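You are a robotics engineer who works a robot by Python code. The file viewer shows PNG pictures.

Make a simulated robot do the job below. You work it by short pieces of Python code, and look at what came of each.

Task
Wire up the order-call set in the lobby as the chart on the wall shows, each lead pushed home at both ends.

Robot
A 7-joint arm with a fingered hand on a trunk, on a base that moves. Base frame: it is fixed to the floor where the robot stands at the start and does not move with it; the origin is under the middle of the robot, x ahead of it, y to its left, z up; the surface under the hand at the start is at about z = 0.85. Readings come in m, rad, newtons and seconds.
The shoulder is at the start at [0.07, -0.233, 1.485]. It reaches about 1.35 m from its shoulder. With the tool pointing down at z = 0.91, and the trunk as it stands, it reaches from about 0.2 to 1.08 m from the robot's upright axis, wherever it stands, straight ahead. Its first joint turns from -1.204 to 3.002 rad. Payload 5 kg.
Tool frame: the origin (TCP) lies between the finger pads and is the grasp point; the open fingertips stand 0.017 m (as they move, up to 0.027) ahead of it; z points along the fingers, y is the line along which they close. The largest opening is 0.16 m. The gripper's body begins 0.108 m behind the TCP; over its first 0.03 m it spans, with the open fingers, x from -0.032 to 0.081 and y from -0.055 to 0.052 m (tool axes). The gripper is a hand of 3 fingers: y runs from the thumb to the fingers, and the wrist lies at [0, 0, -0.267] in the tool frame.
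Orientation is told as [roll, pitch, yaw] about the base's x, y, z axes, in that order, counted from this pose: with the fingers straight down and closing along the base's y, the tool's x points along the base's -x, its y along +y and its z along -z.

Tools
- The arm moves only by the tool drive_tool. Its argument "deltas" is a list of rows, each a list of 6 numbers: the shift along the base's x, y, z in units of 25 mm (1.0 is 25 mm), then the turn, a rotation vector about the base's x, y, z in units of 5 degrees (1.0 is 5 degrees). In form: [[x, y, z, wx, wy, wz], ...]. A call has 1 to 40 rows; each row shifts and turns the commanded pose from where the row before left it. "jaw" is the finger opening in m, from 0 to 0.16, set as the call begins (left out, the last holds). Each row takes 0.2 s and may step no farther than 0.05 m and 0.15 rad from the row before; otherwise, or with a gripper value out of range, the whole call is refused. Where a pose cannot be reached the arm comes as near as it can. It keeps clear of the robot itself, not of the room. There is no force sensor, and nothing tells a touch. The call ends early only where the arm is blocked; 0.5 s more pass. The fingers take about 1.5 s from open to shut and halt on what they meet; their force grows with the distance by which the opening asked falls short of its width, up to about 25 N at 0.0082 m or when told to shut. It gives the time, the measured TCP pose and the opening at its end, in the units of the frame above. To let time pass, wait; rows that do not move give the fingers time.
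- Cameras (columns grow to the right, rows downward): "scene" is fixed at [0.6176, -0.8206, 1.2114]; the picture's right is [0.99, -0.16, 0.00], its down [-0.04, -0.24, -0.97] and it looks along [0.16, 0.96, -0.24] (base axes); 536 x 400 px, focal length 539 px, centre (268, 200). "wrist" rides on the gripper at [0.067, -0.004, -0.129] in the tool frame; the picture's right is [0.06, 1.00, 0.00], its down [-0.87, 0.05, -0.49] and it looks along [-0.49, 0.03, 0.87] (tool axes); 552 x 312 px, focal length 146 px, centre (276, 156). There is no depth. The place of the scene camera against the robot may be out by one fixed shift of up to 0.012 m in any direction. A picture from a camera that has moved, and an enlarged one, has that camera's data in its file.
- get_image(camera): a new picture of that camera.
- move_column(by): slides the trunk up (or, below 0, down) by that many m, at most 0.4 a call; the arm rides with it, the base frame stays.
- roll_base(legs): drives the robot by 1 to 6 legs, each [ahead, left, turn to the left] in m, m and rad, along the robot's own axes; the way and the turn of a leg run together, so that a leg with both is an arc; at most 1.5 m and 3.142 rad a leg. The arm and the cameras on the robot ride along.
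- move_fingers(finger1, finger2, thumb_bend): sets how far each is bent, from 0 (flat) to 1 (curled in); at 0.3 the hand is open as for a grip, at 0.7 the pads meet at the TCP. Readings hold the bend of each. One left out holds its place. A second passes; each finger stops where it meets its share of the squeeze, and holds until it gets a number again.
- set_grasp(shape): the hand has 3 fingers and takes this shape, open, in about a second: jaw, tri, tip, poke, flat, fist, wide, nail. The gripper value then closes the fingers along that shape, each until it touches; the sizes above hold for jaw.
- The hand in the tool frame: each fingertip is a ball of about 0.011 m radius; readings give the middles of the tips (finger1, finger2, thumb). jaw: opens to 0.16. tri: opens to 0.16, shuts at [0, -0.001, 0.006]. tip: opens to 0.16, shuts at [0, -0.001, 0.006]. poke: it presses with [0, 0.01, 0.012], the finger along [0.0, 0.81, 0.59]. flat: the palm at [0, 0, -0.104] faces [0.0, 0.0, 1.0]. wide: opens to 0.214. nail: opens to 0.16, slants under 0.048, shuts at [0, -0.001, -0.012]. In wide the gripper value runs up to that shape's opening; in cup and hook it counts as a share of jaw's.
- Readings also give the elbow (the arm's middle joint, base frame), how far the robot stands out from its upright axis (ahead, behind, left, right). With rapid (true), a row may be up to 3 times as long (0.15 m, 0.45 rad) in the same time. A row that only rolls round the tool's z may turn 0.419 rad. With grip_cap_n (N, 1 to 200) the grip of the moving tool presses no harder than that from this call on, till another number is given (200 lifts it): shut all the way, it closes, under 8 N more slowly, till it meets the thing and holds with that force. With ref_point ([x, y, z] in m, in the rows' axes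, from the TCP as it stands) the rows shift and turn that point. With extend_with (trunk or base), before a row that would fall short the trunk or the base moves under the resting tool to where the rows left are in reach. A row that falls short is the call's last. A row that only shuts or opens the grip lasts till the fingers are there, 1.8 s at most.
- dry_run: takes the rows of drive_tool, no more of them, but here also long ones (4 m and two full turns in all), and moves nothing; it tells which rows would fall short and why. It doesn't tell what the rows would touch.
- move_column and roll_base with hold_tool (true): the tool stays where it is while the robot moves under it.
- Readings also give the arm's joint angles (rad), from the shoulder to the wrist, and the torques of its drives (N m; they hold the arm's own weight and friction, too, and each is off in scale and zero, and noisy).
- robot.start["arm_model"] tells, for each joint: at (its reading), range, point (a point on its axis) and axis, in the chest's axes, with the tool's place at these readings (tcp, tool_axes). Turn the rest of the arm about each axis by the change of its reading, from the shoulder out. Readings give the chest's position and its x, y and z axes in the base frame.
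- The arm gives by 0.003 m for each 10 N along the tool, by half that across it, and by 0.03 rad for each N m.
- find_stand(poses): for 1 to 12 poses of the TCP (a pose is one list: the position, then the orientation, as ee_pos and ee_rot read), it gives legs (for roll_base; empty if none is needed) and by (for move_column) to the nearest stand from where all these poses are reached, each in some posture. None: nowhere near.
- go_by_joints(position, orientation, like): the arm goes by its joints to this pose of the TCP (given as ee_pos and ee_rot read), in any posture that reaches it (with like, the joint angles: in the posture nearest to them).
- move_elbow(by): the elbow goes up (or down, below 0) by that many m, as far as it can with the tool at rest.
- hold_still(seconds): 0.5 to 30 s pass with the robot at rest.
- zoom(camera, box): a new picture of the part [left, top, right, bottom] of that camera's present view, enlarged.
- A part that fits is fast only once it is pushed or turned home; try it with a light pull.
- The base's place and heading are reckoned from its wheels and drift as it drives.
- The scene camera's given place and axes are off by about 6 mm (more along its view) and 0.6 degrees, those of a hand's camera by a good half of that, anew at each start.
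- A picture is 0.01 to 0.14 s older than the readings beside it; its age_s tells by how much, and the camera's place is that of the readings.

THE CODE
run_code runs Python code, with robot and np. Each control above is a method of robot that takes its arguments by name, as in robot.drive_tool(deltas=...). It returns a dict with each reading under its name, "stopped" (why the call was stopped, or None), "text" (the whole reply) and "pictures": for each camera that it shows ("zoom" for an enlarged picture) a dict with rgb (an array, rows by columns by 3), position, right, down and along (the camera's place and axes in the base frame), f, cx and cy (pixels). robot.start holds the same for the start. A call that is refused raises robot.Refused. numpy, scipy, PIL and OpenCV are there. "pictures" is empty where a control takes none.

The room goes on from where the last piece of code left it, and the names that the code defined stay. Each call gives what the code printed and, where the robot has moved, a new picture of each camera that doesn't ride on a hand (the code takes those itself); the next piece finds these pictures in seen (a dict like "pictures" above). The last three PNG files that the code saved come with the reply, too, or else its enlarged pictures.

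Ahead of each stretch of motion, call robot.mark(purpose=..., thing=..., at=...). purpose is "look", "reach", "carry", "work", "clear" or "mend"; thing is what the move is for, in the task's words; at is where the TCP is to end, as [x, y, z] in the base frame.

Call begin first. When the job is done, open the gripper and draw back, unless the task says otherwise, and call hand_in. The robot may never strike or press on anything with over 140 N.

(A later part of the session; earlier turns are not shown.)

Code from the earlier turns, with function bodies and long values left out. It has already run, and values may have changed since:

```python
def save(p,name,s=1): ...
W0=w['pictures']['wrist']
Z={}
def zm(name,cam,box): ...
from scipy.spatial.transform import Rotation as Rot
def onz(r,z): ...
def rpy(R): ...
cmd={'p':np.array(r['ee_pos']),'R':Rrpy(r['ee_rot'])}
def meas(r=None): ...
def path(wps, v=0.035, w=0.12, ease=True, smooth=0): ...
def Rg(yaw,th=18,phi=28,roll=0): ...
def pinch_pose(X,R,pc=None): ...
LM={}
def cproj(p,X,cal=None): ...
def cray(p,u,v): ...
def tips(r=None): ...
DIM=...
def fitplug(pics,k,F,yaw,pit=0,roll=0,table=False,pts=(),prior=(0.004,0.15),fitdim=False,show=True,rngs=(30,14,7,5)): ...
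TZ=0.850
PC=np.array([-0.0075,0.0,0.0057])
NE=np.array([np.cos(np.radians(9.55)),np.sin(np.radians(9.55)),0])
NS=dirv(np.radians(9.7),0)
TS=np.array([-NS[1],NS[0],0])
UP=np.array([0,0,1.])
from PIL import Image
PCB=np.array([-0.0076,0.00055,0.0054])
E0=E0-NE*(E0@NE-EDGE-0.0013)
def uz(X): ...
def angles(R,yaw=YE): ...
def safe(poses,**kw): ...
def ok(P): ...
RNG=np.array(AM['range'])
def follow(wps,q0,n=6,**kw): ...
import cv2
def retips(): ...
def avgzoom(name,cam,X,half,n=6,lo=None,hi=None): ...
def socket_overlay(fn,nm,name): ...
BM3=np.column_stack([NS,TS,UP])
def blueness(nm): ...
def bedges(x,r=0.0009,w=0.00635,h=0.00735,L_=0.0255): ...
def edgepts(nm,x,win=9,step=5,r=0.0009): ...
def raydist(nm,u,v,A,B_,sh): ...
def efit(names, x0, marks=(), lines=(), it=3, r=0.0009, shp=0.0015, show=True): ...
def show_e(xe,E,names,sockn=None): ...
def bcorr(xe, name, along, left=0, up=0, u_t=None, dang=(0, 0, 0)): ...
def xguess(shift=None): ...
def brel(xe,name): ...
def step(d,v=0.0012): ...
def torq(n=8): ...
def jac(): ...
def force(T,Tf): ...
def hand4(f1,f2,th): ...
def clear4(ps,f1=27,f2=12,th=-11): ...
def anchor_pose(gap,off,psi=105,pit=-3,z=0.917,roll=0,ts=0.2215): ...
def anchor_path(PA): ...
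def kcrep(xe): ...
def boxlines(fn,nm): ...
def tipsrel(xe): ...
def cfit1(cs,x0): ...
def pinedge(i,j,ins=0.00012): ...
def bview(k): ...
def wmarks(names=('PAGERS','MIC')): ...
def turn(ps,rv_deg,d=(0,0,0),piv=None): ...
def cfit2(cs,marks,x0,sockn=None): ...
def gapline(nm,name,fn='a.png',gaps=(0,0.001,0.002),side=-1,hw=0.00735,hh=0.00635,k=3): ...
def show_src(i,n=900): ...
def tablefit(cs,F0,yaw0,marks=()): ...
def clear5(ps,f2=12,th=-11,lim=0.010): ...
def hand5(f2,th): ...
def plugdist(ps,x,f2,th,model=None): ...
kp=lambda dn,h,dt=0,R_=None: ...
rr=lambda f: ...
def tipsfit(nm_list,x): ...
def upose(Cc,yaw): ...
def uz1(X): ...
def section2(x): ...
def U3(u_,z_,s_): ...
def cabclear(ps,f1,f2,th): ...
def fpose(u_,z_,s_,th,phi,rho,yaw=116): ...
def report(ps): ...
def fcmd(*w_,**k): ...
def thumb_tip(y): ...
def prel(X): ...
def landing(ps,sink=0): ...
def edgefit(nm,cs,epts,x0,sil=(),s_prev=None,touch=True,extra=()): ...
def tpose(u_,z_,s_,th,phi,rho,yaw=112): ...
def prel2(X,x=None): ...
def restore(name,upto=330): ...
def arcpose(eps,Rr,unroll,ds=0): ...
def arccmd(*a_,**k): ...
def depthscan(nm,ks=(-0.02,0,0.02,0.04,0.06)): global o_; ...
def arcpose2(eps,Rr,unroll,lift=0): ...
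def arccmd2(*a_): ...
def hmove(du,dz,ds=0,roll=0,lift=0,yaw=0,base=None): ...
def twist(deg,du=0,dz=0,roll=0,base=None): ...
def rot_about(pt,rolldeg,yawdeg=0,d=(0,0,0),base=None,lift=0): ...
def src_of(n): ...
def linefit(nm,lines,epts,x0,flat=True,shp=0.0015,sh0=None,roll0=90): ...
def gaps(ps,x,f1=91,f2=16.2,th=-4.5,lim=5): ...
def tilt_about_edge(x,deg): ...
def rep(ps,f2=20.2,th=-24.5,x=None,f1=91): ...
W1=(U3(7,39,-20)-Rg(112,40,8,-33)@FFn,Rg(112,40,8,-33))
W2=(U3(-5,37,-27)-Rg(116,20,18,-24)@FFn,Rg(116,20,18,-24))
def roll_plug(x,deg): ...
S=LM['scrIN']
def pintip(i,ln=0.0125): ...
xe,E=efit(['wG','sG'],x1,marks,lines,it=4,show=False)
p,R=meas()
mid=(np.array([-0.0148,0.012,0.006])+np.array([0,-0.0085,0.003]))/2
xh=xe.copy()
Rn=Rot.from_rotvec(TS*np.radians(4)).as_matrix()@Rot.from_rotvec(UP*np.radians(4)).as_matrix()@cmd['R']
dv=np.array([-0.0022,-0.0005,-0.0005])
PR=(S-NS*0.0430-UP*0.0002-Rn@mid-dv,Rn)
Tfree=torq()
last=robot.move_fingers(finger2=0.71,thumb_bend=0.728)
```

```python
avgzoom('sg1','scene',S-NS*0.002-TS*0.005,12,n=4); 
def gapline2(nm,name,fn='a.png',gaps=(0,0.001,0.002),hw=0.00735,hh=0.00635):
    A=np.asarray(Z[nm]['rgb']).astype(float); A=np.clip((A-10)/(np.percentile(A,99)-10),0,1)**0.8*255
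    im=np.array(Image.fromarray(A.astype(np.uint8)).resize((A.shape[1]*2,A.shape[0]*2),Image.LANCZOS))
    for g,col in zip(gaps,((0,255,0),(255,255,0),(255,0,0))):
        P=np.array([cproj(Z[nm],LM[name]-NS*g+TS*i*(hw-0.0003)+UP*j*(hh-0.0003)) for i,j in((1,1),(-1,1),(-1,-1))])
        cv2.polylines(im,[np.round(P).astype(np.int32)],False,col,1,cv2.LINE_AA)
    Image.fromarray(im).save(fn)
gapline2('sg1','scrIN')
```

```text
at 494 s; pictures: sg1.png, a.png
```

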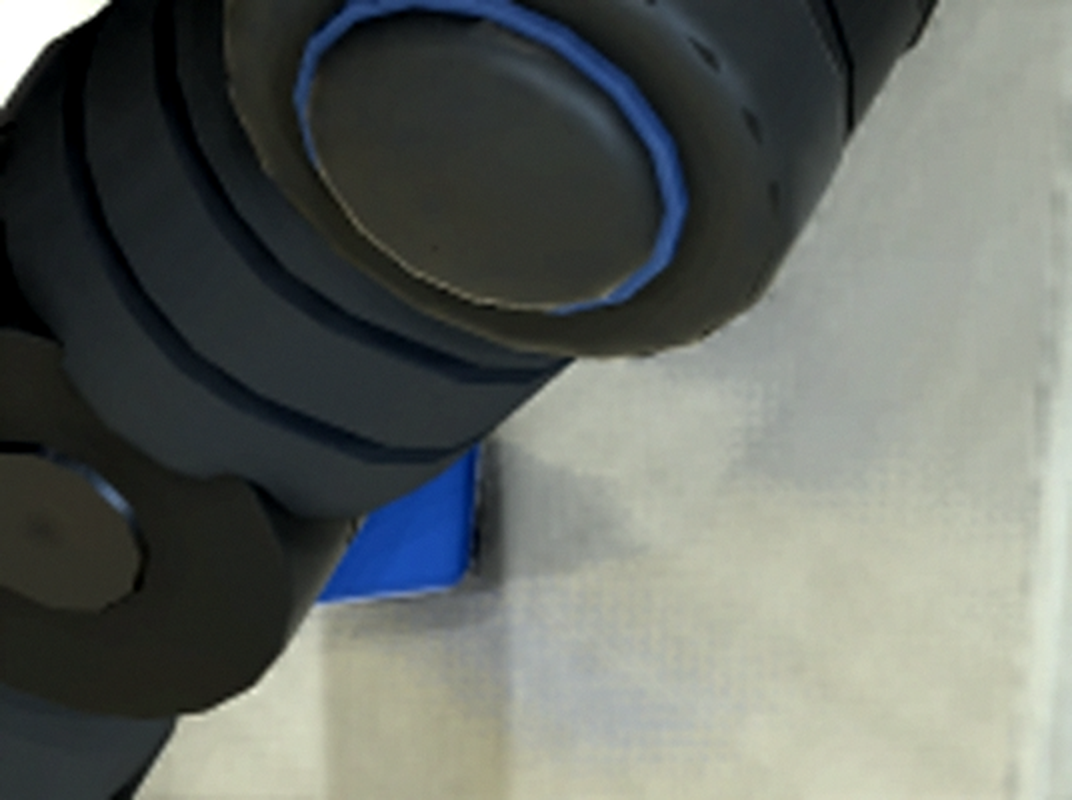

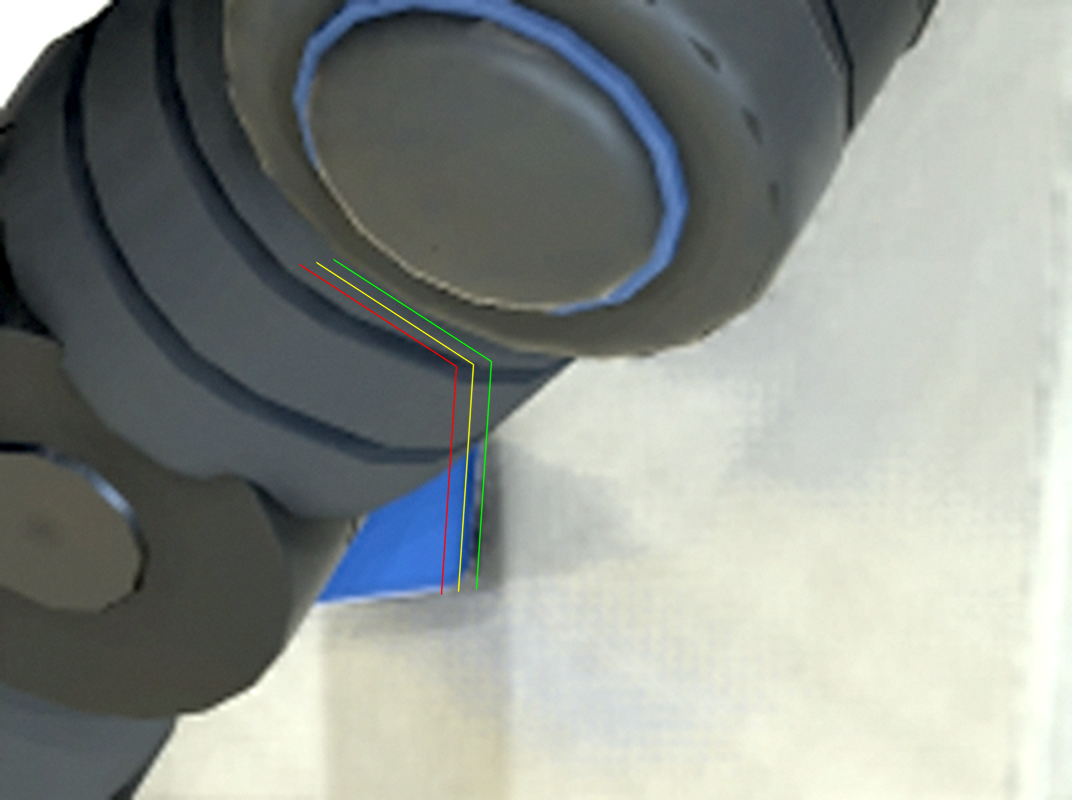

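```python
r=safe([step((2.5,0,0))]); J=jac(); print(force(torq(),Tfree),np.round((tips()+xe[6:9]-S)@BM3*1000,1).tolist())
avgzoom('sg2','scene',S-NS*0.002-TS*0.005,12,n=4); gapline2('sg2','scrIN','a.png')
robot.mark(purpose='work',thing='blue lead plug in screen IN (light pull)',at=[float(v) for v in step((-13,0,0))[0]])
r=safe([step((a_,0,0)) for a_ in (-4,-9,-13)]); J=jac(); print(np.round(last['fingertips'],4),force(torq(),Tfree),np.round((tips()+xe[6:9]-S)@BM3*1000,1).tolist())
avgzoom('sg3','scene',S-NS*0.002-TS*0.005,12,n=4); gapline2('sg3','scrIN','b.png')
ims=[Image.open(f).crop((250,200,700,700)) for f in('a.png','b.png')]; o=Image.new('RGB',(900,500)); o.paste(ims[0],(0,0)); o.paste(ims[1],(450,0)); o.save('c.png')
```

```text
err mm [-6.1 -1.7 -1.5] deg [-0.21 -0.14  0.21]
(array([16.3,  4. ,  2.6]), array([1.1, 0.7, 1.7])) [[-98.5, 62.4, -16.2], [-33.7, 13.7, -0.6], [-35.1, -11.8, 0.2]]
err mm [ 3.4 -0.2 -2.2] deg [-0.09 -0.42 -0.06]
[[ 0.0152  0.0905  0.0054]
 [-0.0143  0.0096  0.004 ]
 [-0.0004 -0.0077  0.0009]] (array([-4.1,  1.2,  1.3]), array([1.2, 0.7, 1.7])) [[-101.5, 62.5, -17.1], [-35.8, 9.9, 1.3], [-38.2, -12.4, 0.1]]
at 496 s; pictures: scene, sg3.png, b.png, c.png
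```

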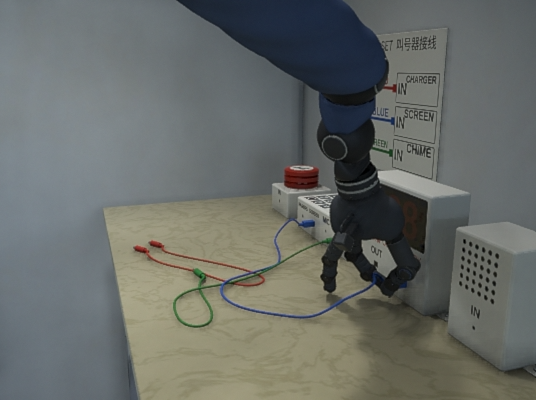

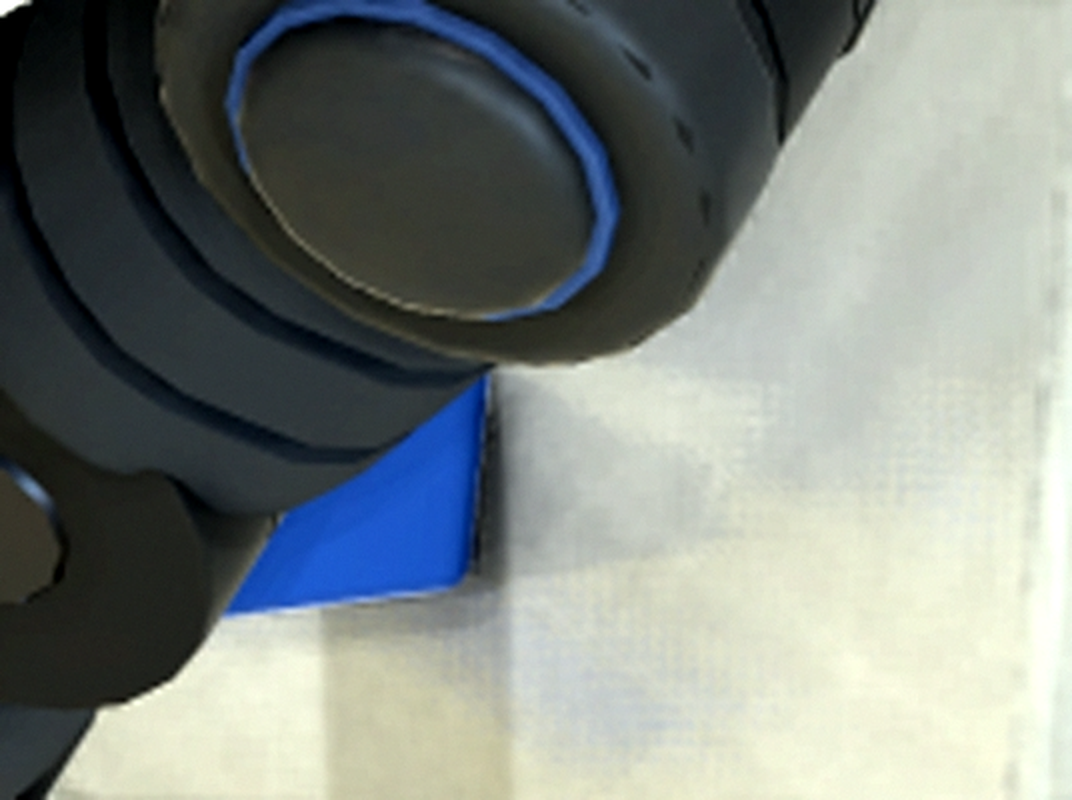

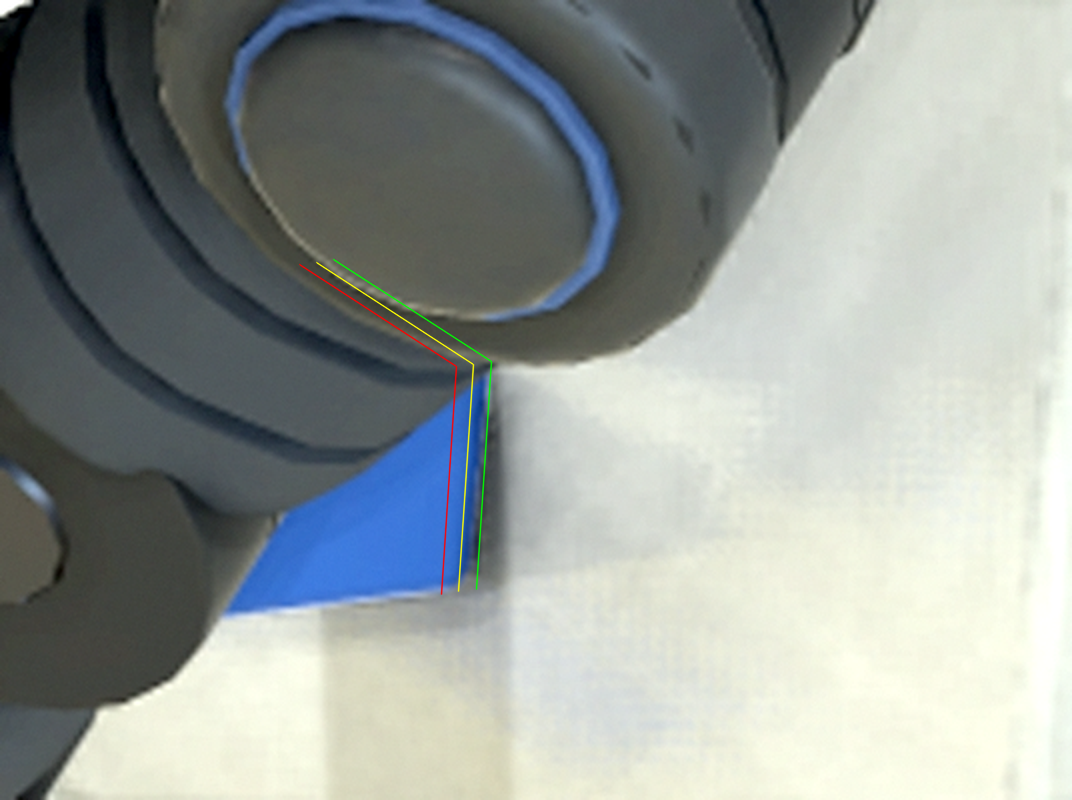

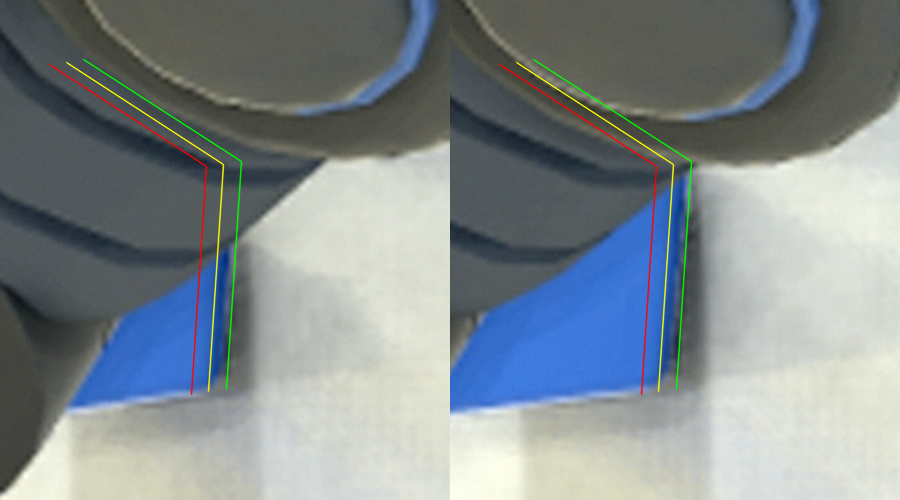

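```python
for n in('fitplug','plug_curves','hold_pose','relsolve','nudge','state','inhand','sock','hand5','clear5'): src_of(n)
print(DIM,PC,PCB)
avgzoom('s_r','scene',np.array([0.55,0.25,0.856]),26,n=4)
```

```text
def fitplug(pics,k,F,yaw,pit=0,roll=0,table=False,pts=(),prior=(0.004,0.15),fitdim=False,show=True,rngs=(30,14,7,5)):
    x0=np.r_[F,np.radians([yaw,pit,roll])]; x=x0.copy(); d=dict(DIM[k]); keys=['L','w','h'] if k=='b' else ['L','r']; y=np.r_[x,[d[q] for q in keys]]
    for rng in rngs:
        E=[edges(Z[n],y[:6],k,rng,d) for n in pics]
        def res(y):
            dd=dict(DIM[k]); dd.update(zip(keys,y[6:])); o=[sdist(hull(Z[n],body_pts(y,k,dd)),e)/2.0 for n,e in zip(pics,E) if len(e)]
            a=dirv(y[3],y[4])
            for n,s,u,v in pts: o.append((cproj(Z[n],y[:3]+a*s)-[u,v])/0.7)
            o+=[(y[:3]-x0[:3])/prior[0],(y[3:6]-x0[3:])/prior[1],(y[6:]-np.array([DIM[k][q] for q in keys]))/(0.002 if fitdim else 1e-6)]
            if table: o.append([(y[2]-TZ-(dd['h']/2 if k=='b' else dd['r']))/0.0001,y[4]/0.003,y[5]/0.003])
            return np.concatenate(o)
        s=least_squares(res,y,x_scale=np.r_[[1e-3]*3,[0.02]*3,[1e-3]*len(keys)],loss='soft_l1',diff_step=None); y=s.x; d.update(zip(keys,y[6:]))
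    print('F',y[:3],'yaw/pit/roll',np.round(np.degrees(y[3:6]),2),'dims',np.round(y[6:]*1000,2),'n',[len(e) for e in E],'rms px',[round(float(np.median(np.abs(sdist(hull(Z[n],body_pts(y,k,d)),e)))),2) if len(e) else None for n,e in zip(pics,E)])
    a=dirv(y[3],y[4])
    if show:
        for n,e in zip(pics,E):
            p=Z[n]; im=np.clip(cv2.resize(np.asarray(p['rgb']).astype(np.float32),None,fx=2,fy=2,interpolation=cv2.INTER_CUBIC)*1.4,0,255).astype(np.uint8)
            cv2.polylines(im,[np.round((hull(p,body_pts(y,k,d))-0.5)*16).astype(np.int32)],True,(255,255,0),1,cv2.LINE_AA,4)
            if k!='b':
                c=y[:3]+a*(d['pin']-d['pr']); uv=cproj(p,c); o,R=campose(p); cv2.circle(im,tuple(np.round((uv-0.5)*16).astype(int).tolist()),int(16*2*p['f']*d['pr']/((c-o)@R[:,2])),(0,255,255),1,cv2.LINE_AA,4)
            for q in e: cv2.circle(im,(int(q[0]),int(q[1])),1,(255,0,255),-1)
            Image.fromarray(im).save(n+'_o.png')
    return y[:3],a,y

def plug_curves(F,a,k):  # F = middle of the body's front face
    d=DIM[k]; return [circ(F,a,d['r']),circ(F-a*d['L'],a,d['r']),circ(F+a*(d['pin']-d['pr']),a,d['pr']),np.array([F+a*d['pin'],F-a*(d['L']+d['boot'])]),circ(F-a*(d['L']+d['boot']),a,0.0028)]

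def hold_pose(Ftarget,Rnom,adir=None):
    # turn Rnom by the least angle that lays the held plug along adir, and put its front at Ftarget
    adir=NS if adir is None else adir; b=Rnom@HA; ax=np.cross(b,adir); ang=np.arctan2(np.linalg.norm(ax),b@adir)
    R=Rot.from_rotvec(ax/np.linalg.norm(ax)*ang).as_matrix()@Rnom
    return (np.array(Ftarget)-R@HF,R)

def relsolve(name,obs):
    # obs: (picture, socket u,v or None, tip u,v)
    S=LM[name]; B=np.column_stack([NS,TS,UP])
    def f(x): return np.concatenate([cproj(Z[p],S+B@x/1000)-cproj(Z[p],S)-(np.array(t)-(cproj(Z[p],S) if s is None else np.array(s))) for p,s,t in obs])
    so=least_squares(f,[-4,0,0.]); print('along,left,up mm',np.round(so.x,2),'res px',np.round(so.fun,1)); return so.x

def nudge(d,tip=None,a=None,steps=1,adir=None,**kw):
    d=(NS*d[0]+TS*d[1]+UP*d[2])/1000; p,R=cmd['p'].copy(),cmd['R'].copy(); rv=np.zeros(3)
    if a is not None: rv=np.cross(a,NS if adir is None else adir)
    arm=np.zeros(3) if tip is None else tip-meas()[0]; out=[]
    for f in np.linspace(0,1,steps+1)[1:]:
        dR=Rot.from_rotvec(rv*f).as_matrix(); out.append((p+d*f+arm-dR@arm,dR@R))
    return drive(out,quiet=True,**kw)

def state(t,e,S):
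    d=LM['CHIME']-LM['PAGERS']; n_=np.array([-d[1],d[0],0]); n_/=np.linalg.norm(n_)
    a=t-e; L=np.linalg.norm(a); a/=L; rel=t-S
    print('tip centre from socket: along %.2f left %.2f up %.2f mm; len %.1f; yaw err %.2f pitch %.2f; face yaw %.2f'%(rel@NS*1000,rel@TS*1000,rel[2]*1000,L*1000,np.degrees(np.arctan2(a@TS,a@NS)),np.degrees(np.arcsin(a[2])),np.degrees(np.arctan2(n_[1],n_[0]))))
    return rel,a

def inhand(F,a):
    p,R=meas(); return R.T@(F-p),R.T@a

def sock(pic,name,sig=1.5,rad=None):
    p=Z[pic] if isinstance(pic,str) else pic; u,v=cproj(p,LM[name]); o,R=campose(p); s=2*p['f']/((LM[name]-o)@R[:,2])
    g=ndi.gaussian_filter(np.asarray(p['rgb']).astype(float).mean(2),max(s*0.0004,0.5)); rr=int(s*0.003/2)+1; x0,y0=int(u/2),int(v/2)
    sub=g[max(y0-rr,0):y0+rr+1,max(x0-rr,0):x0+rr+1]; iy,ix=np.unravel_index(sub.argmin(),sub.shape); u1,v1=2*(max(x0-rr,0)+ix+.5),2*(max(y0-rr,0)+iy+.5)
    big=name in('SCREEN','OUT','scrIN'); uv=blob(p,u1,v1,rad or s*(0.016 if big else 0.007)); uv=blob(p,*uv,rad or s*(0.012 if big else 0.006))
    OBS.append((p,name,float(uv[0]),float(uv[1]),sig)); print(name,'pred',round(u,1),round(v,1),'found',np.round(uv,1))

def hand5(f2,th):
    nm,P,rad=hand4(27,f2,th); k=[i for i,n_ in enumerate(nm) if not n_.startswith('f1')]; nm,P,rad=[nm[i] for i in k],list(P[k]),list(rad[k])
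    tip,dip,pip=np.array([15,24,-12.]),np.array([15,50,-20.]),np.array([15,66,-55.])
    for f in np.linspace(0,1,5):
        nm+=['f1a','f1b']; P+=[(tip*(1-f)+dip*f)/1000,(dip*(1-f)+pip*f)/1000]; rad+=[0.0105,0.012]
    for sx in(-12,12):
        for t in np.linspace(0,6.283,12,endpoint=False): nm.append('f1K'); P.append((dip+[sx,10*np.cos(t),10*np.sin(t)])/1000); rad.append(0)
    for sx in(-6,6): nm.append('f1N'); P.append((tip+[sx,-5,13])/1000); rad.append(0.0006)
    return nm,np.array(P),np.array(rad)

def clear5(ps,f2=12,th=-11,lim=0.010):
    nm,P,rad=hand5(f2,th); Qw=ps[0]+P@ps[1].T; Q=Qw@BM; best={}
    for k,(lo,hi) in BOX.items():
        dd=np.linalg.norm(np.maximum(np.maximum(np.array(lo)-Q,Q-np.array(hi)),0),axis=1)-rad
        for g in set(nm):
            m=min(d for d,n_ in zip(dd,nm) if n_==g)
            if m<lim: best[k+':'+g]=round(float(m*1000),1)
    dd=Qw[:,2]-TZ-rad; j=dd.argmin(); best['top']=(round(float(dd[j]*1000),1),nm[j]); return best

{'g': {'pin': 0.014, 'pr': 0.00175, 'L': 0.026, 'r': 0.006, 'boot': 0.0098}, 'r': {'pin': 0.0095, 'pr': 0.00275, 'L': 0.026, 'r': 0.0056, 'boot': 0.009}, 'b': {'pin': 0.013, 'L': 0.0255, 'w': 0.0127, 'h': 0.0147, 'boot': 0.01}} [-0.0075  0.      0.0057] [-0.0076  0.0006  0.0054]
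at 496 s; pictures: s_r.png
```

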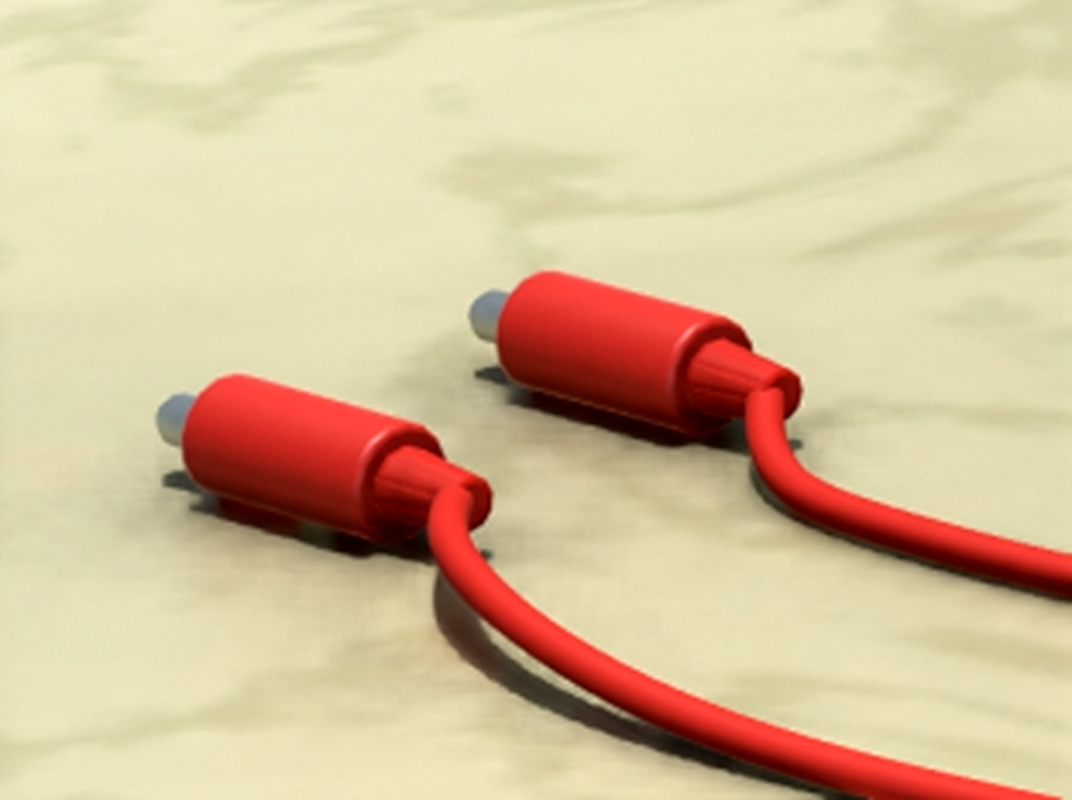

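```python
F_r1,a_r1,_=fitplug(['s_r'],'r',onz(cray('s_r',215,422),0.8556),136,table=True,prior=(0.01,0.3),show=False,rngs=(14,7,5,5))
F_r2,a_r2,_=fitplug(['s_r'],'r',onz(cray('s_r',530,320),0.8556),136,table=True,prior=(0.01,0.3),show=False,rngs=(14,7,5,5))
print(uz(F_r1),uz(F_r2))
zm('sK','scene',[100,200,340,380])
HFg=np.array([-0.021,-0.0028,0.0083]); HAg=np.array([-0.868,-0.44,0.23])
def rpose(ps): return [float(v) for v in ps[0]]+[float(v) for v in rpy(ps[1])]
def sockpose(name,th=20,phi=29,ro=0,d=0.0):
    R_=Rg(9.7,th,phi,ro); return (LM[name]-NS*(0.015+d)-R_@PC,R_)
tests={'r1':pinch_pose(F_r1-a_r1*0.015+UP*0.009,Rg(136,18,34,1)),'r2':pinch_pose(F_r2-a_r2*0.015+UP*0.009,Rg(136,18,34,1)),
 'edge':pinch_pose(U3(1,6,400),Rg(100,17,29,-19)),'edge115':pinch_pose(U3(1,6,400),Rg(115,17,29,-19)),'PAGERS':sockpose('PAGERS'),'chgIN':sockpose('chgIN'),'chime':sockpose('chimeIN')}
for k,ps in tests.items():
    r=robot.find_stand(poses=[rpose(ps)]); print(k,r['text'][:200].replace('\n',' | '))
r=robot.find_stand(poses=[rpose(ps) for ps in tests.values()]); print('all',r['text'][:300])
```

```text
F [0.5172 0.2614 0.8556] yaw/pit/roll [138.38   1.2    0.  ] dims [26.   5.6] n [89] rms px [1.27]
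F [0.5466 0.2903 0.8556] yaw/pit/roll [138.71   1.13  -0.  ] dims [26.   5.6] n [83] rms px [1.16]
[ 45.9   5.8 421.9] [ 79.7   5.8 445.5]
r1 legs: [] | by: 0.0
r2 legs: [] | by: 0.0
edge legs: [] | by: 0.0
edge115 legs: [] | by: 0.0
PAGERS legs: [[0.075, 0.075, 0.0]] | by: 0.0
chgIN legs: [[0.15, 0.15, 0.0]] | by: 0.0
chime legs: [] | by: -0.1
all legs: [[0.15, 0.15, 0.0]]
by: 0.0
at 496 s; pictures: scene, sK.png
```

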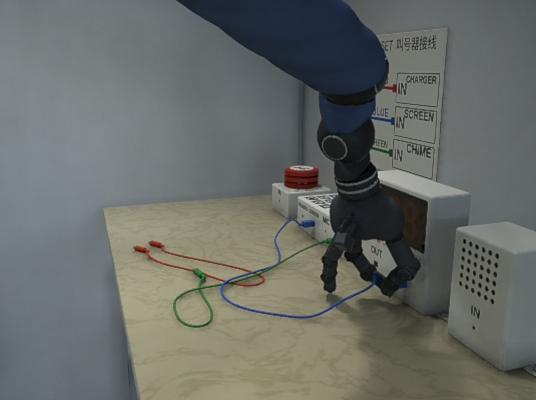

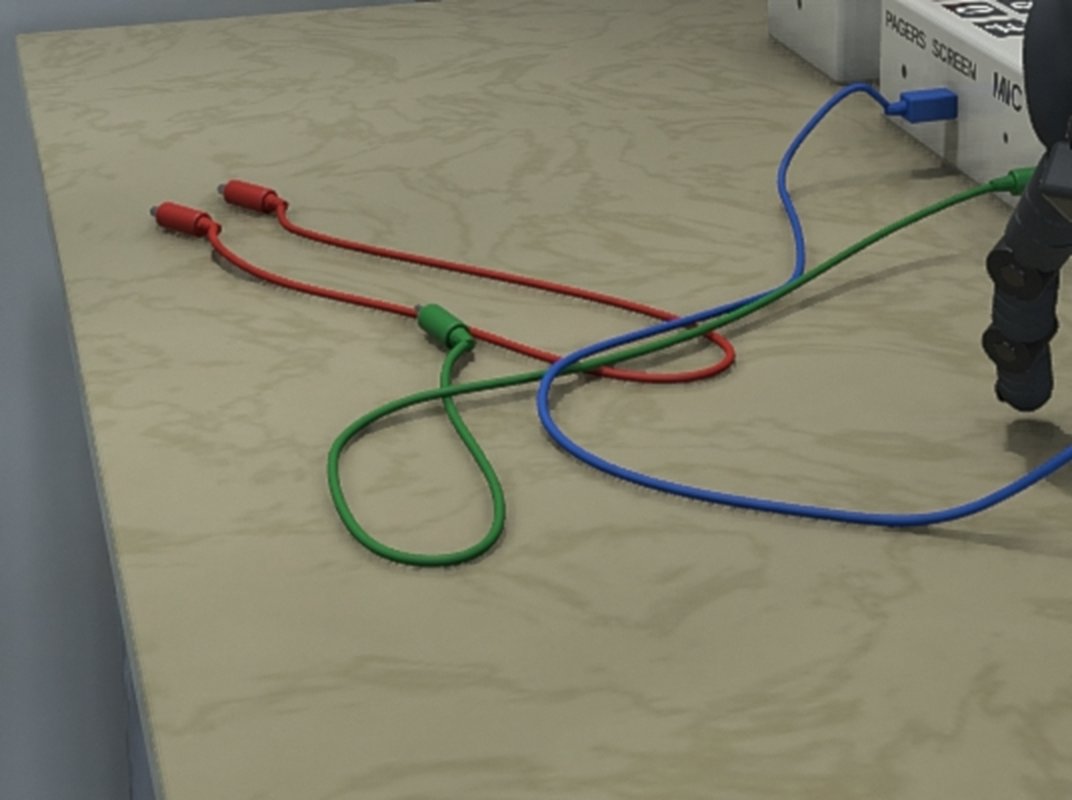

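```python
tests={'r1':pinch_pose(F_r1-a_r1*0.015+UP*0.009,Rg(138,0,34,1)),'r2':pinch_pose(F_r2-a_r2*0.015+UP*0.009,Rg(138,0,34,1)),
 'e2a':pinch_pose(U3(4,15,530),Rg(102,0,34,1)),'e2':pinch_pose(U3(1,6,530),Rg(104,20,29,-25)),'e1':pinch_pose(U3(1,6,460),Rg(104,20,29,-25)),
 'PAGERS':sockpose('PAGERS',20,32,10),'chgIN':sockpose('chgIN',20,32,10),'chime':sockpose('chimeIN',22,32,10),'g2':pinch_pose([0.641,0.108,0.865],Rg(115,0,34,1)),'eg':pinch_pose(U3(1,6,330),Rg(104,20,29,-25))}
for b in((0.05,0.30),(0.06,0.36),(0.08,0.25),(0.03,0.36)):
    o=np.array([b[0],b[1],0]); out={}
    for k,ps in tests.items():
        r=robot.find_stand(poses=[rpose((ps[0]-o,ps[1]))]); out[k]=r['text'].replace('\n',' ').replace('legs: ','').replace('by: ','')
    print(b,out)
print([k for k in('W0','W1','W2','W3','W5','W6') if k in globals()])
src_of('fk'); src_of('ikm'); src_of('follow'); print(RNG)
save(W1,'w1.png',2); save(W2,'w2.png',2); save(W0,'w0.png',2)
```

```text
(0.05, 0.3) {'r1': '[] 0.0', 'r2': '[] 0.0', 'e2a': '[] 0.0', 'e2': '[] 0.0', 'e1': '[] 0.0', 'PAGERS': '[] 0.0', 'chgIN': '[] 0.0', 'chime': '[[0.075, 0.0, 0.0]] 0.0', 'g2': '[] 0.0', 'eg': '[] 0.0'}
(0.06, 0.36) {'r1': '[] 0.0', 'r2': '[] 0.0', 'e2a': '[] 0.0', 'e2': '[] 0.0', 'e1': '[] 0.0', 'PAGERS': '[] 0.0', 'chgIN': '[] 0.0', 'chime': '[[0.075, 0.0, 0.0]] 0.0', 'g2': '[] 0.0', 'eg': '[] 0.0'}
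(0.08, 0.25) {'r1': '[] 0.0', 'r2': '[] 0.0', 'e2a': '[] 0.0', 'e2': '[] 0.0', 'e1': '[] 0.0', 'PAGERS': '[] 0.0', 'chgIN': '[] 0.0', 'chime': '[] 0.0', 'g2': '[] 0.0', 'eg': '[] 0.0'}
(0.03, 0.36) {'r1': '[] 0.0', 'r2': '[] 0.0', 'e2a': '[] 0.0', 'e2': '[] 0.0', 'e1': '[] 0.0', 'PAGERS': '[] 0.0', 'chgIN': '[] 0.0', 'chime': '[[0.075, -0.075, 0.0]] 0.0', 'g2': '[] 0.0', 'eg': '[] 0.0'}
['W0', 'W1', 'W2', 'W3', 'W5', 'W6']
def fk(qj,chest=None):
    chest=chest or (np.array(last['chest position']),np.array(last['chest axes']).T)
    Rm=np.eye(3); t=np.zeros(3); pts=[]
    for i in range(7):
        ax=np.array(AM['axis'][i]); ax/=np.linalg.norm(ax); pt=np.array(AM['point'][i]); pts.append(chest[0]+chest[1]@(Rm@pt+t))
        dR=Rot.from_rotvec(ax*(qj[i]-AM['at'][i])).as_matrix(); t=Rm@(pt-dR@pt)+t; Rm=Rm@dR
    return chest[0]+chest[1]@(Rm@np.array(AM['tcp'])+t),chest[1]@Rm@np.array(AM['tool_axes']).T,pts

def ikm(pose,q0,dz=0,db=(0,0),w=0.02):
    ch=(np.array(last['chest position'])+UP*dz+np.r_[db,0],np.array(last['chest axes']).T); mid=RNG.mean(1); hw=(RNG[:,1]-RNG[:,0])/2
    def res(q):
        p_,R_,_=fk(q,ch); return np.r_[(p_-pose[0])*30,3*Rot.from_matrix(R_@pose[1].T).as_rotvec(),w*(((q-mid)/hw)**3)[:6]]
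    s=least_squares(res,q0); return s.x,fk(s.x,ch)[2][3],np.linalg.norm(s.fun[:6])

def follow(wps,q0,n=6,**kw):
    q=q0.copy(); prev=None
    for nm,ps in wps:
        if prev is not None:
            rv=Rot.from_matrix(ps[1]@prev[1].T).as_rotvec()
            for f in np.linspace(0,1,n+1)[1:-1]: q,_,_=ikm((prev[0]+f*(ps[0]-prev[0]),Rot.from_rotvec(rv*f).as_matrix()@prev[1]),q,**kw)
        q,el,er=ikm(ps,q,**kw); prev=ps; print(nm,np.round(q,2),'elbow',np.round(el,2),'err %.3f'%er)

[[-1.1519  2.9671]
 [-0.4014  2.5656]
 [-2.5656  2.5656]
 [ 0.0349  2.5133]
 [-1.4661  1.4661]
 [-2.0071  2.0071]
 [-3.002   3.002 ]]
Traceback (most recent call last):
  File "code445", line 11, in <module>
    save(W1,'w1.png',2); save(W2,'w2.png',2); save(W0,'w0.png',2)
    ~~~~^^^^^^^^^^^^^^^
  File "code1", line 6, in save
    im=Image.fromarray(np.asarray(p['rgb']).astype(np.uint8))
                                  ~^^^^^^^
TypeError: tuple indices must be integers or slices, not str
at 496 s; pictures: scene
```

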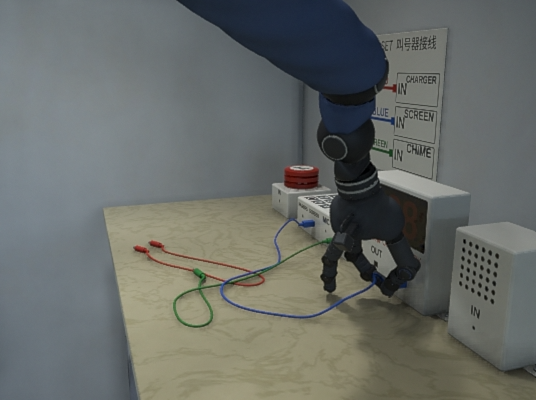

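```python
q0=np.array(last['joint angles'])
for db in((0.08,0.25),(0.09,0.29)):
    print(db); follow([(k,tests[k]) for k in('r2','e2a','e2','PAGERS','r1','e1','chgIN','g2','eg','chime')],q0,db=db)
save(W0,'w0.png',2) if isinstance(W0,dict) else save(robot.start['pictures']['wrist'],'w0.png',2)
```

```text
(0.08, 0.25)
r2 [ 1.5   0.21 -2.12  2.06 -1.1  -0.3  -1.21] elbow [ 0.7  -0.07  1.42] err 0.000
e2a [ 1.47 -0.01 -2.13  2.11 -1.13 -0.35 -0.31] elbow [0.71 0.05 1.41] err 0.000
e2 [ 0.56  0.55 -1.44  2.29 -0.87 -1.17 -1.47] elbow [ 0.42 -0.25  1.06] err 0.000
PAGERS [ 1.28  0.37 -1.72  1.64 -0.99 -0.5   0.42] elbow [ 0.66 -0.15  1.32] err 0.000
r1 [ 1.49  0.25 -2.14  2.13 -1.11 -0.36 -1.17] elbow [ 0.7  -0.09  1.42] err 0.000
e1 [ 0.44  0.71 -1.3   2.34 -0.77 -1.09 -1.68] elbow [ 0.35 -0.33  1.08] err 0.000
chgIN [ 1.29  0.1  -1.74  1.5  -1.03 -0.52  0.57] elbow [ 0.69 -0.01  1.32] err 0.000
g2 [ 1.48  0.59 -2.06  2.03 -1.12 -0.29 -1.21] elbow [ 0.63 -0.27  1.42] err 0.000
eg [ 0.29  0.98 -1.09  2.37 -0.67 -0.85 -1.89] elbow [ 0.26 -0.43  1.16] err 0.000
chime [ 1.12  1.   -1.43  1.36 -0.88 -0.07 -0.43] elbow [ 0.46 -0.44  1.34] err 0.000
(0.09, 0.29)
r2 [ 1.49  0.28 -2.13  2.11 -1.11 -0.34 -1.23] elbow [ 0.71 -0.07  1.42] err 0.000
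e2a [ 1.46  0.05 -2.15  2.18 -1.13 -0.4  -0.31] elbow [0.72 0.06 1.4 ] err 0.000
e2 [ 0.41  0.65 -1.32  2.34 -0.79 -1.16 -1.67] elbow [ 0.36 -0.26  1.06] err 0.000
PAGERS [ 1.27  0.44 -1.71  1.7  -0.98 -0.51  0.4 ] elbow [ 0.66 -0.15  1.32] err 0.000
r1 [ 1.48  0.32 -2.15  2.19 -1.11 -0.4  -1.21] elbow [ 0.7  -0.1   1.41] err 0.000
e1 [ 0.33  0.8  -1.2   2.38 -0.71 -1.05 -1.81] elbow [ 0.31 -0.32  1.09] err 0.000
chgIN [ 1.3   0.17 -1.76  1.58 -1.02 -0.53  0.58] elbow [ 0.7  -0.01  1.33] err 0.000
g2 [ 1.46  0.68 -2.05  2.06 -1.13 -0.32 -1.27] elbow [ 0.61 -0.28  1.42] err 0.000
eg [ 0.2   1.06 -1.02  2.38 -0.61 -0.79 -1.96] elbow [ 0.24 -0.42  1.19] err 0.000
chime [ 1.11  1.04 -1.42  1.34 -0.87 -0.03 -0.47] elbow [ 0.45 -0.41  1.35] err 0.000
at 496 s; pictures: w0.png
```

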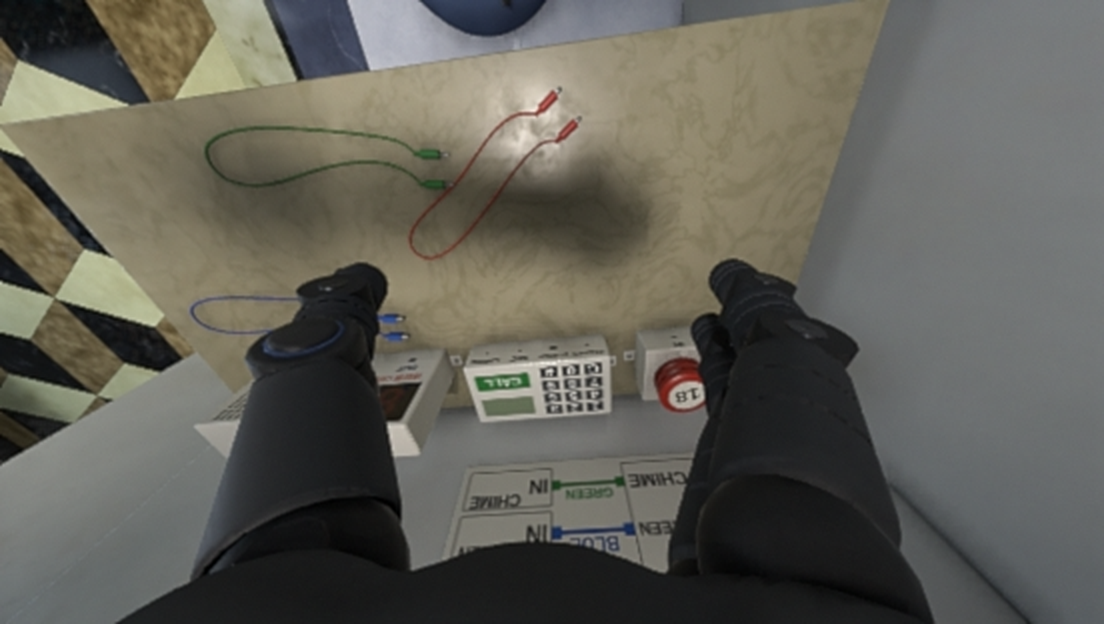

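```python
zm('sW','scene',[90,180,310,230])
print('corner',onz(cray('sK',17,35),TZ), onz(cray('sK',440,0),TZ))
for db in((0.02,0.30),(0.04,0.27)):
    print(db); follow([(k,tests[k]) for k in('r2','e2a','e2','PAGERS','r1','e1','chgIN')],q0,db=db)
    o=np.array([db[0],db[1],0]); print({k:robot.find_stand(poses=[rpose((tests[k][0]-o,tests[k][1]))])['text'].replace('\n',' ') for k in('PAGERS','chgIN','e2','e1')})
```

```text
corner [0.4025 0.6355 0.85  ] [0.6605 0.6828 0.85  ]
(0.02, 0.3)
r2 [ 1.5   0.33 -2.1   2.   -1.1  -0.27 -1.38] elbow [ 0.63 -0.09  1.43] err 0.000
e2a [ 1.48  0.14 -2.13  2.09 -1.11 -0.33 -0.47] elbow [0.65 0.02 1.42] err 0.000
e2 [ 0.62  0.66 -1.4   2.27 -0.83 -1.02 -1.54] elbow [ 0.37 -0.25  1.11] err 0.000
PAGERS [ 1.26  0.42 -1.66  1.54 -0.97 -0.44  0.27] elbow [ 0.59 -0.13  1.32] err 0.000
r1 [ 1.49  0.38 -2.11  2.08 -1.11 -0.32 -1.36] elbow [ 0.62 -0.12  1.42] err 0.000
e1 [ 0.53  0.81 -1.28  2.3  -0.78 -0.92 -1.68] elbow [ 0.31 -0.32  1.13] err 0.000
chgIN [ 1.28  0.17 -1.7   1.43 -1.01 -0.48  0.42] elbow [0.63 0.   1.32] err 0.000
{'PAGERS': 'legs: [] by: 0.0', 'chgIN': 'legs: [] by: 0.0', 'e2': 'legs: [] by: 0.0', 'e1': 'legs: [] by: 0.0'}
(0.04, 0.27)
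r2 [ 1.5   0.26 -2.11  2.01 -1.1  -0.27 -1.31] elbow [ 0.66 -0.08  1.43] err 0.000
e2a [ 1.48  0.07 -2.12  2.09 -1.12 -0.33 -0.41] elbow [0.67 0.03 1.41] err 0.000
e2 [ 0.63  0.6  -1.45  2.27 -0.85 -1.08 -1.47] elbow [ 0.4  -0.25  1.09] err 0.000
PAGERS [ 1.27  0.38 -1.68  1.56 -0.98 -0.46  0.33] elbow [ 0.62 -0.14  1.32] err 0.000
r1 [ 1.49  0.31 -2.12  2.09 -1.11 -0.33 -1.28] elbow [ 0.65 -0.11  1.42] err 0.000
e1 [ 0.53  0.75 -1.32  2.31 -0.79 -0.99 -1.64] elbow [ 0.34 -0.32  1.11] err 0.000
chgIN [ 1.28  0.13 -1.71  1.43 -1.02 -0.49  0.47] elbow [ 0.65 -0.    1.32] err 0.000
{'PAGERS': 'legs: [] by: 0.0', 'chgIN': 'legs: [] by: 0.0', 'e2': 'legs: [] by: 0.0', 'e1': 'legs: [] by: 0.0'}
at 496 s; pictures: scene, sW.png
```

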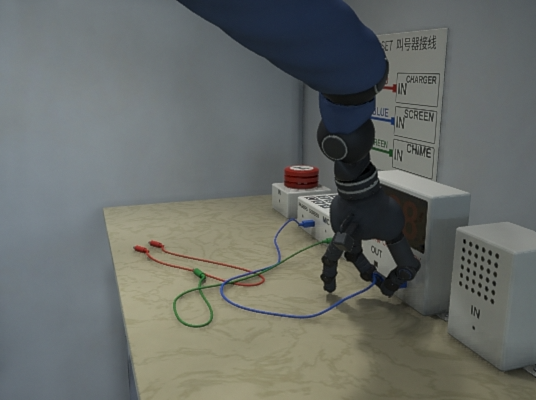

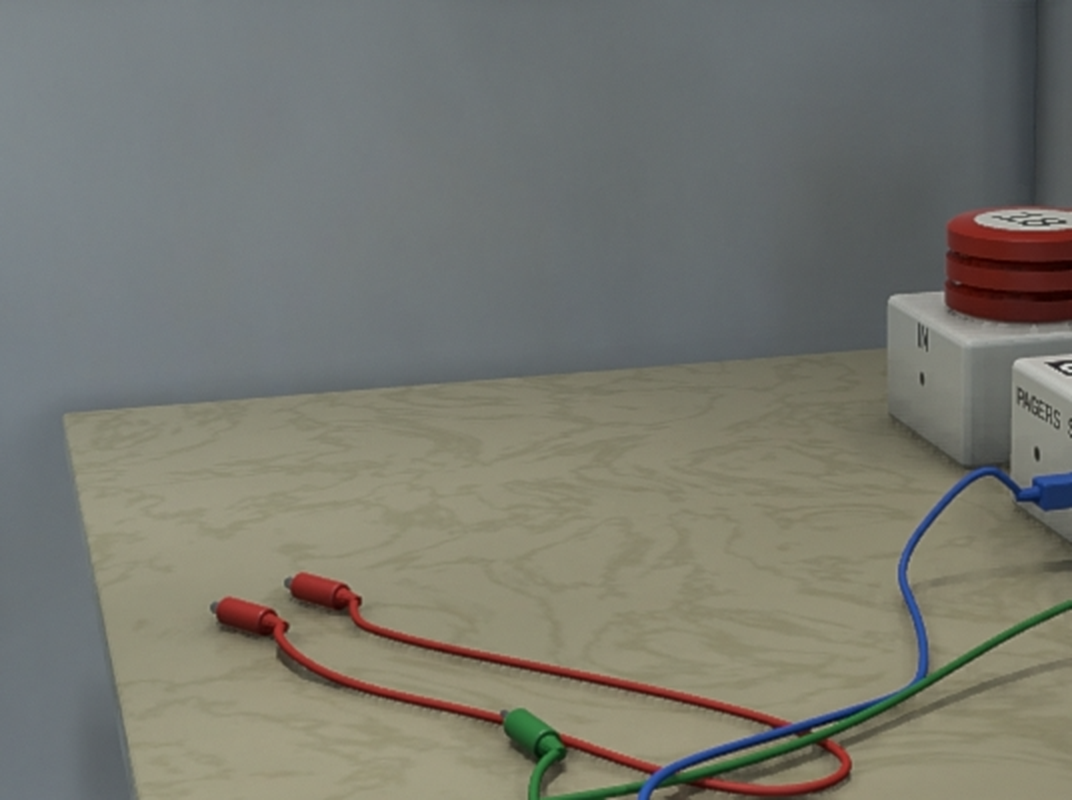

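```python
Z['w00']=W0 if isinstance(W0,dict) else robot.start['pictures']['wrist']
print([onz(cray('w00',*q),0.0).round(3).tolist() for q in((683,3),(684,22))],[onz(cray('w00',*q),TZ).round(3).tolist() for q in((886,2),(800,280))])
def stand_ok(ps,b):
    Rb=Rot.from_rotvec(UP*np.radians(b[2])).as_matrix(); q=(Rb.T@(ps[0]-np.array([b[0],b[1],0])),Rb.T@ps[1]); return q
for b in((0.08,0.20,0),(0.10,0.20,0),(0.06,0.19,10),(0.03,0.18,20)):
    print(b,'wall margin %.3f'%((0.6355-(0.4025-b[0])*0.17-b[1])*0.986-0.28),'edge margin %.3f'%(-(np.array([b[0],b[1],0.85])-E0)@NE-0.28))
    follow([(k,stand_ok(tests[k],b)) for k in('r2','e2a','e2','PAGERS','e1','chgIN','g2','eg','chime')],q0)
    print({k:robot.find_stand(poses=[rpose(stand_ok(tests[k],b))])['text'].replace('\n',' ').replace('legs: ','') for k in('PAGERS','chgIN','e2','chime')})
```

```text
[[0.143, 0.655, 0.0], [0.188, 0.671, 0.0]] [[0.407, 0.634, 0.85], [0.752, 0.702, 0.85]]
(0.08, 0.2, 0) wall margin 0.095 edge margin 0.115
r2 [ 1.5   0.11 -2.11  2.   -1.11 -0.27 -1.16] elbow [ 0.63 -0.27  1.42] err 0.000
e2a [ 1.46 -0.09 -2.1   2.04 -1.14 -0.31 -0.29] elbow [ 0.62 -0.16  1.4 ] err 0.000
e2 [ 0.69  0.42 -1.58  2.23 -0.96 -1.19 -1.24] elbow [ 0.41 -0.43  1.08] err 0.000
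PAGERS [ 1.29  0.28 -1.73  1.58 -1.   -0.5   0.46] elbow [ 0.6  -0.36  1.32] err 0.000
e1 [ 0.55  0.6  -1.42  2.3  -0.84 -1.14 -1.52] elbow [ 0.33 -0.52  1.07] err 0.000
chgIN [ 1.27  0.02 -1.72  1.41 -1.05 -0.53  0.56] elbow [ 0.61 -0.21  1.31] err 0.000
g2 [ 1.49  0.49 -2.08  2.01 -1.11 -0.28 -1.13] elbow [ 0.58 -0.47  1.42] err 0.000
eg [ 0.37  0.87 -1.18  2.36 -0.72 -0.94 -1.8 ] elbow [ 0.22 -0.65  1.13] err 0.000
chime [ 1.12  0.97 -1.43  1.42 -0.88 -0.12 -0.36] elbow [ 0.39 -0.68  1.34] err 0.000
{'PAGERS': '[] by: 0.0', 'chgIN': '[] by: 0.0', 'e2': '[] by: 0.0', 'chime': '[] by: 0.0'}
(0.1, 0.2, 0) wall margin 0.099 edge margin 0.096
r2 [ 1.49  0.1  -2.11  2.03 -1.11 -0.29 -1.12] elbow [ 0.63 -0.26  1.42] err 0.000
e2a [ 1.45 -0.11 -2.1   2.06 -1.15 -0.33 -0.25] elbow [ 0.62 -0.14  1.4 ] err 0.000
e2 [ 0.61  0.42 -1.53  2.25 -0.99 -1.23 -1.27] elbow [ 0.38 -0.43  1.05] err 0.000
PAGERS [ 1.29  0.28 -1.74  1.63 -1.   -0.52  0.5 ] elbow [ 0.6  -0.36  1.33] err 0.000
e1 [ 0.47  0.6  -1.37  2.32 -0.83 -1.18 -1.58] elbow [ 0.3  -0.52  1.05] err 0.000
chgIN [ 1.28  0.02 -1.74  1.45 -1.05 -0.54  0.61] elbow [ 0.61 -0.21  1.32] err 0.000
g2 [ 1.48  0.49 -2.09  2.05 -1.11 -0.3  -1.1 ] elbow [ 0.58 -0.47  1.42] err 0.000
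eg [ 0.3   0.88 -1.15  2.38 -0.69 -0.97 -1.85] elbow [ 0.2  -0.65  1.12] err 0.000
chime [ 1.1   1.   -1.42  1.47 -0.87 -0.14 -0.35] elbow [ 0.37 -0.69  1.34] err 0.000
{'PAGERS': '[] by: 0.0', 'chgIN': '[] by: 0.0', 'e2': '[] by: 0.0', 'chime': '[] by: 0.0'}
(0.06, 0.19, 10) wall margin 0.102 edge margin 0.137
r2 [ 1.5   0.28 -2.11  2.04 -1.1  -0.29 -1.12] elbow [ 0.62 -0.36  1.42] err 0.000
e2a [ 1.48  0.06 -2.12  2.07 -1.11 -0.32 -0.24] elbow [ 0.63 -0.24  1.41] err 0.000
e2 [ 0.63  0.54 -1.47  2.26 -0.94 -1.22 -1.22] elbow [ 0.37 -0.49  1.08] err 0.000
PAGERS [ 1.28  0.46 -1.71  1.64 -0.99 -0.52  0.51] elbow [ 0.57 -0.45  1.33] err 0.000
e1 [ 0.42  0.7  -1.26  2.32 -0.77 -1.17 -1.57] elbow [ 0.27 -0.57  1.08] err 0.000
chgIN [ 1.3   0.19 -1.74  1.47 -1.03 -0.51  0.64] elbow [ 0.61 -0.31  1.33] err 0.000
g2 [ 1.46  0.68 -2.05  2.05 -1.12 -0.31 -1.11] elbow [ 0.52 -0.57  1.42] err 0.000
eg [ 0.19  0.97 -1.02  2.38 -0.6  -0.95 -1.84] elbow [ 0.16 -0.68  1.15] err 0.000
chime [ 0.99  1.16 -1.32  1.47 -0.84 -0.12 -0.33] elbow [ 0.29 -0.74  1.35] err 0.000
{'PAGERS': '[] by: 0.0', 'chgIN': '[] by: 0.0', 'e2': '[] by: 0.0', 'chime': '[] by: 0.0'}
(0.03, 0.18, 20) wall margin 0.107 edge margin 0.168
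r2 [ 1.48  0.48 -2.09  2.06 -1.11 -0.31 -1.12] elbow [ 0.58 -0.47  1.42] err 0.000
e2a [ 1.48  0.24 -2.12  2.1  -1.1  -0.34 -0.22] elbow [ 0.62 -0.34  1.42] err 0.000
e2 [ 0.55  0.66 -1.34  2.28 -0.87 -1.22 -1.25] elbow [ 0.32 -0.55  1.09] err 0.000
PAGERS [ 1.25  0.65 -1.66  1.67 -0.98 -0.52  0.51] elbow [ 0.52 -0.55  1.33] err 0.000
e1 [ 0.3   0.81 -1.11  2.34 -0.68 -1.16 -1.6 ] elbow [ 0.21 -0.62  1.09] err 0.000
chgIN [ 1.31  0.38 -1.72  1.51 -1.02 -0.51  0.66] elbow [ 0.59 -0.41  1.34] err 0.000
g2 [ 1.42  0.89 -1.99  2.07 -1.14 -0.32 -1.12] elbow [ 0.45 -0.65  1.41] err 0.000
eg [ 0.09  1.09 -0.97  2.4  -0.4  -0.93 -1.85] elbow [ 0.12 -0.72  1.2 ] err 0.000
chime [ 0.78  1.33 -1.15  1.48 -0.78 -0.07 -0.3 ] elbow [ 0.2  -0.78  1.37] err 0.000
{'PAGERS': '[] by: 0.0', 'chgIN': '[] by: 0.0', 'e2': '[] by: 0.0', 'chime': '[] by: 0.0'}
at 496 s; pictures: scene
```

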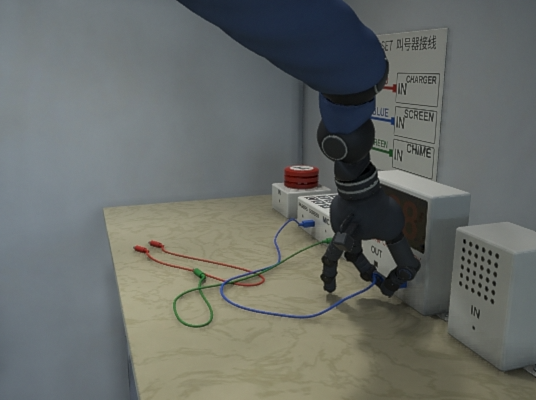

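```python
BASE=np.array([0.08,0.20,0])
Rs2=Rg(138.7,2,34,2); X2=F_r2-a_r2*0.015; X2[2]=0.8650
PC=np.array([-0.0075,0.0005,0.0057])
Hover=pinch_pose(X2+UP*0.075-BASE,Rs2)
robot.mark(purpose='clear',thing='blue lead plug in screen IN',at=[float(v) for v in step((-25,0,70))[0]])
r=safe([step((3.5,0,1))])
last=robot.move_fingers(finger2=0.585,thumb_bend=0.645); print(np.round((tips()+xe[6:9]-S)@BM3*1000,1).tolist())
X0=cmd['p']+cmd['R']@PC; Rq=cmd['R'].copy()
W=[pinch_pose(X0+UP*0.02-NS*0.001,Rq),pinch_pose(X0+UP*0.065-NS*0.02,Rq),pinch_pose([0.76,-0.04,0.985],Rg(50,12,34,5)),pinch_pose([0.58,0.03,0.975],Rg(110,4,34,2)),Hover]
PP=path(W,v=0.024,w=0.11,smooth=0.8); print(len(PP),ok(PP)); print([clear4(q,91,35,-24) for q in PP[:6]])
```

```text
err mm [-1.8 -0.4 -1.3] deg [-0.17 -0.33 -0.06]
[[-100.5, 63.0, -14.3], [-46.1, 31.2, 1.0], [-27.4, -25.9, 1.9]]
27 OK
[{'screen:thK2': 6.9, 'top': (17.0, 'f1N')}, {'top': (31.9, 'f1N')}, {'top': (53.5, 'f1N')}, {'top': (70.8, 'f1N')}, {'top': (79.6, 'f1N')}, {'top': (84.9, 'f1N')}]
at 498 s; pictures: scene
```

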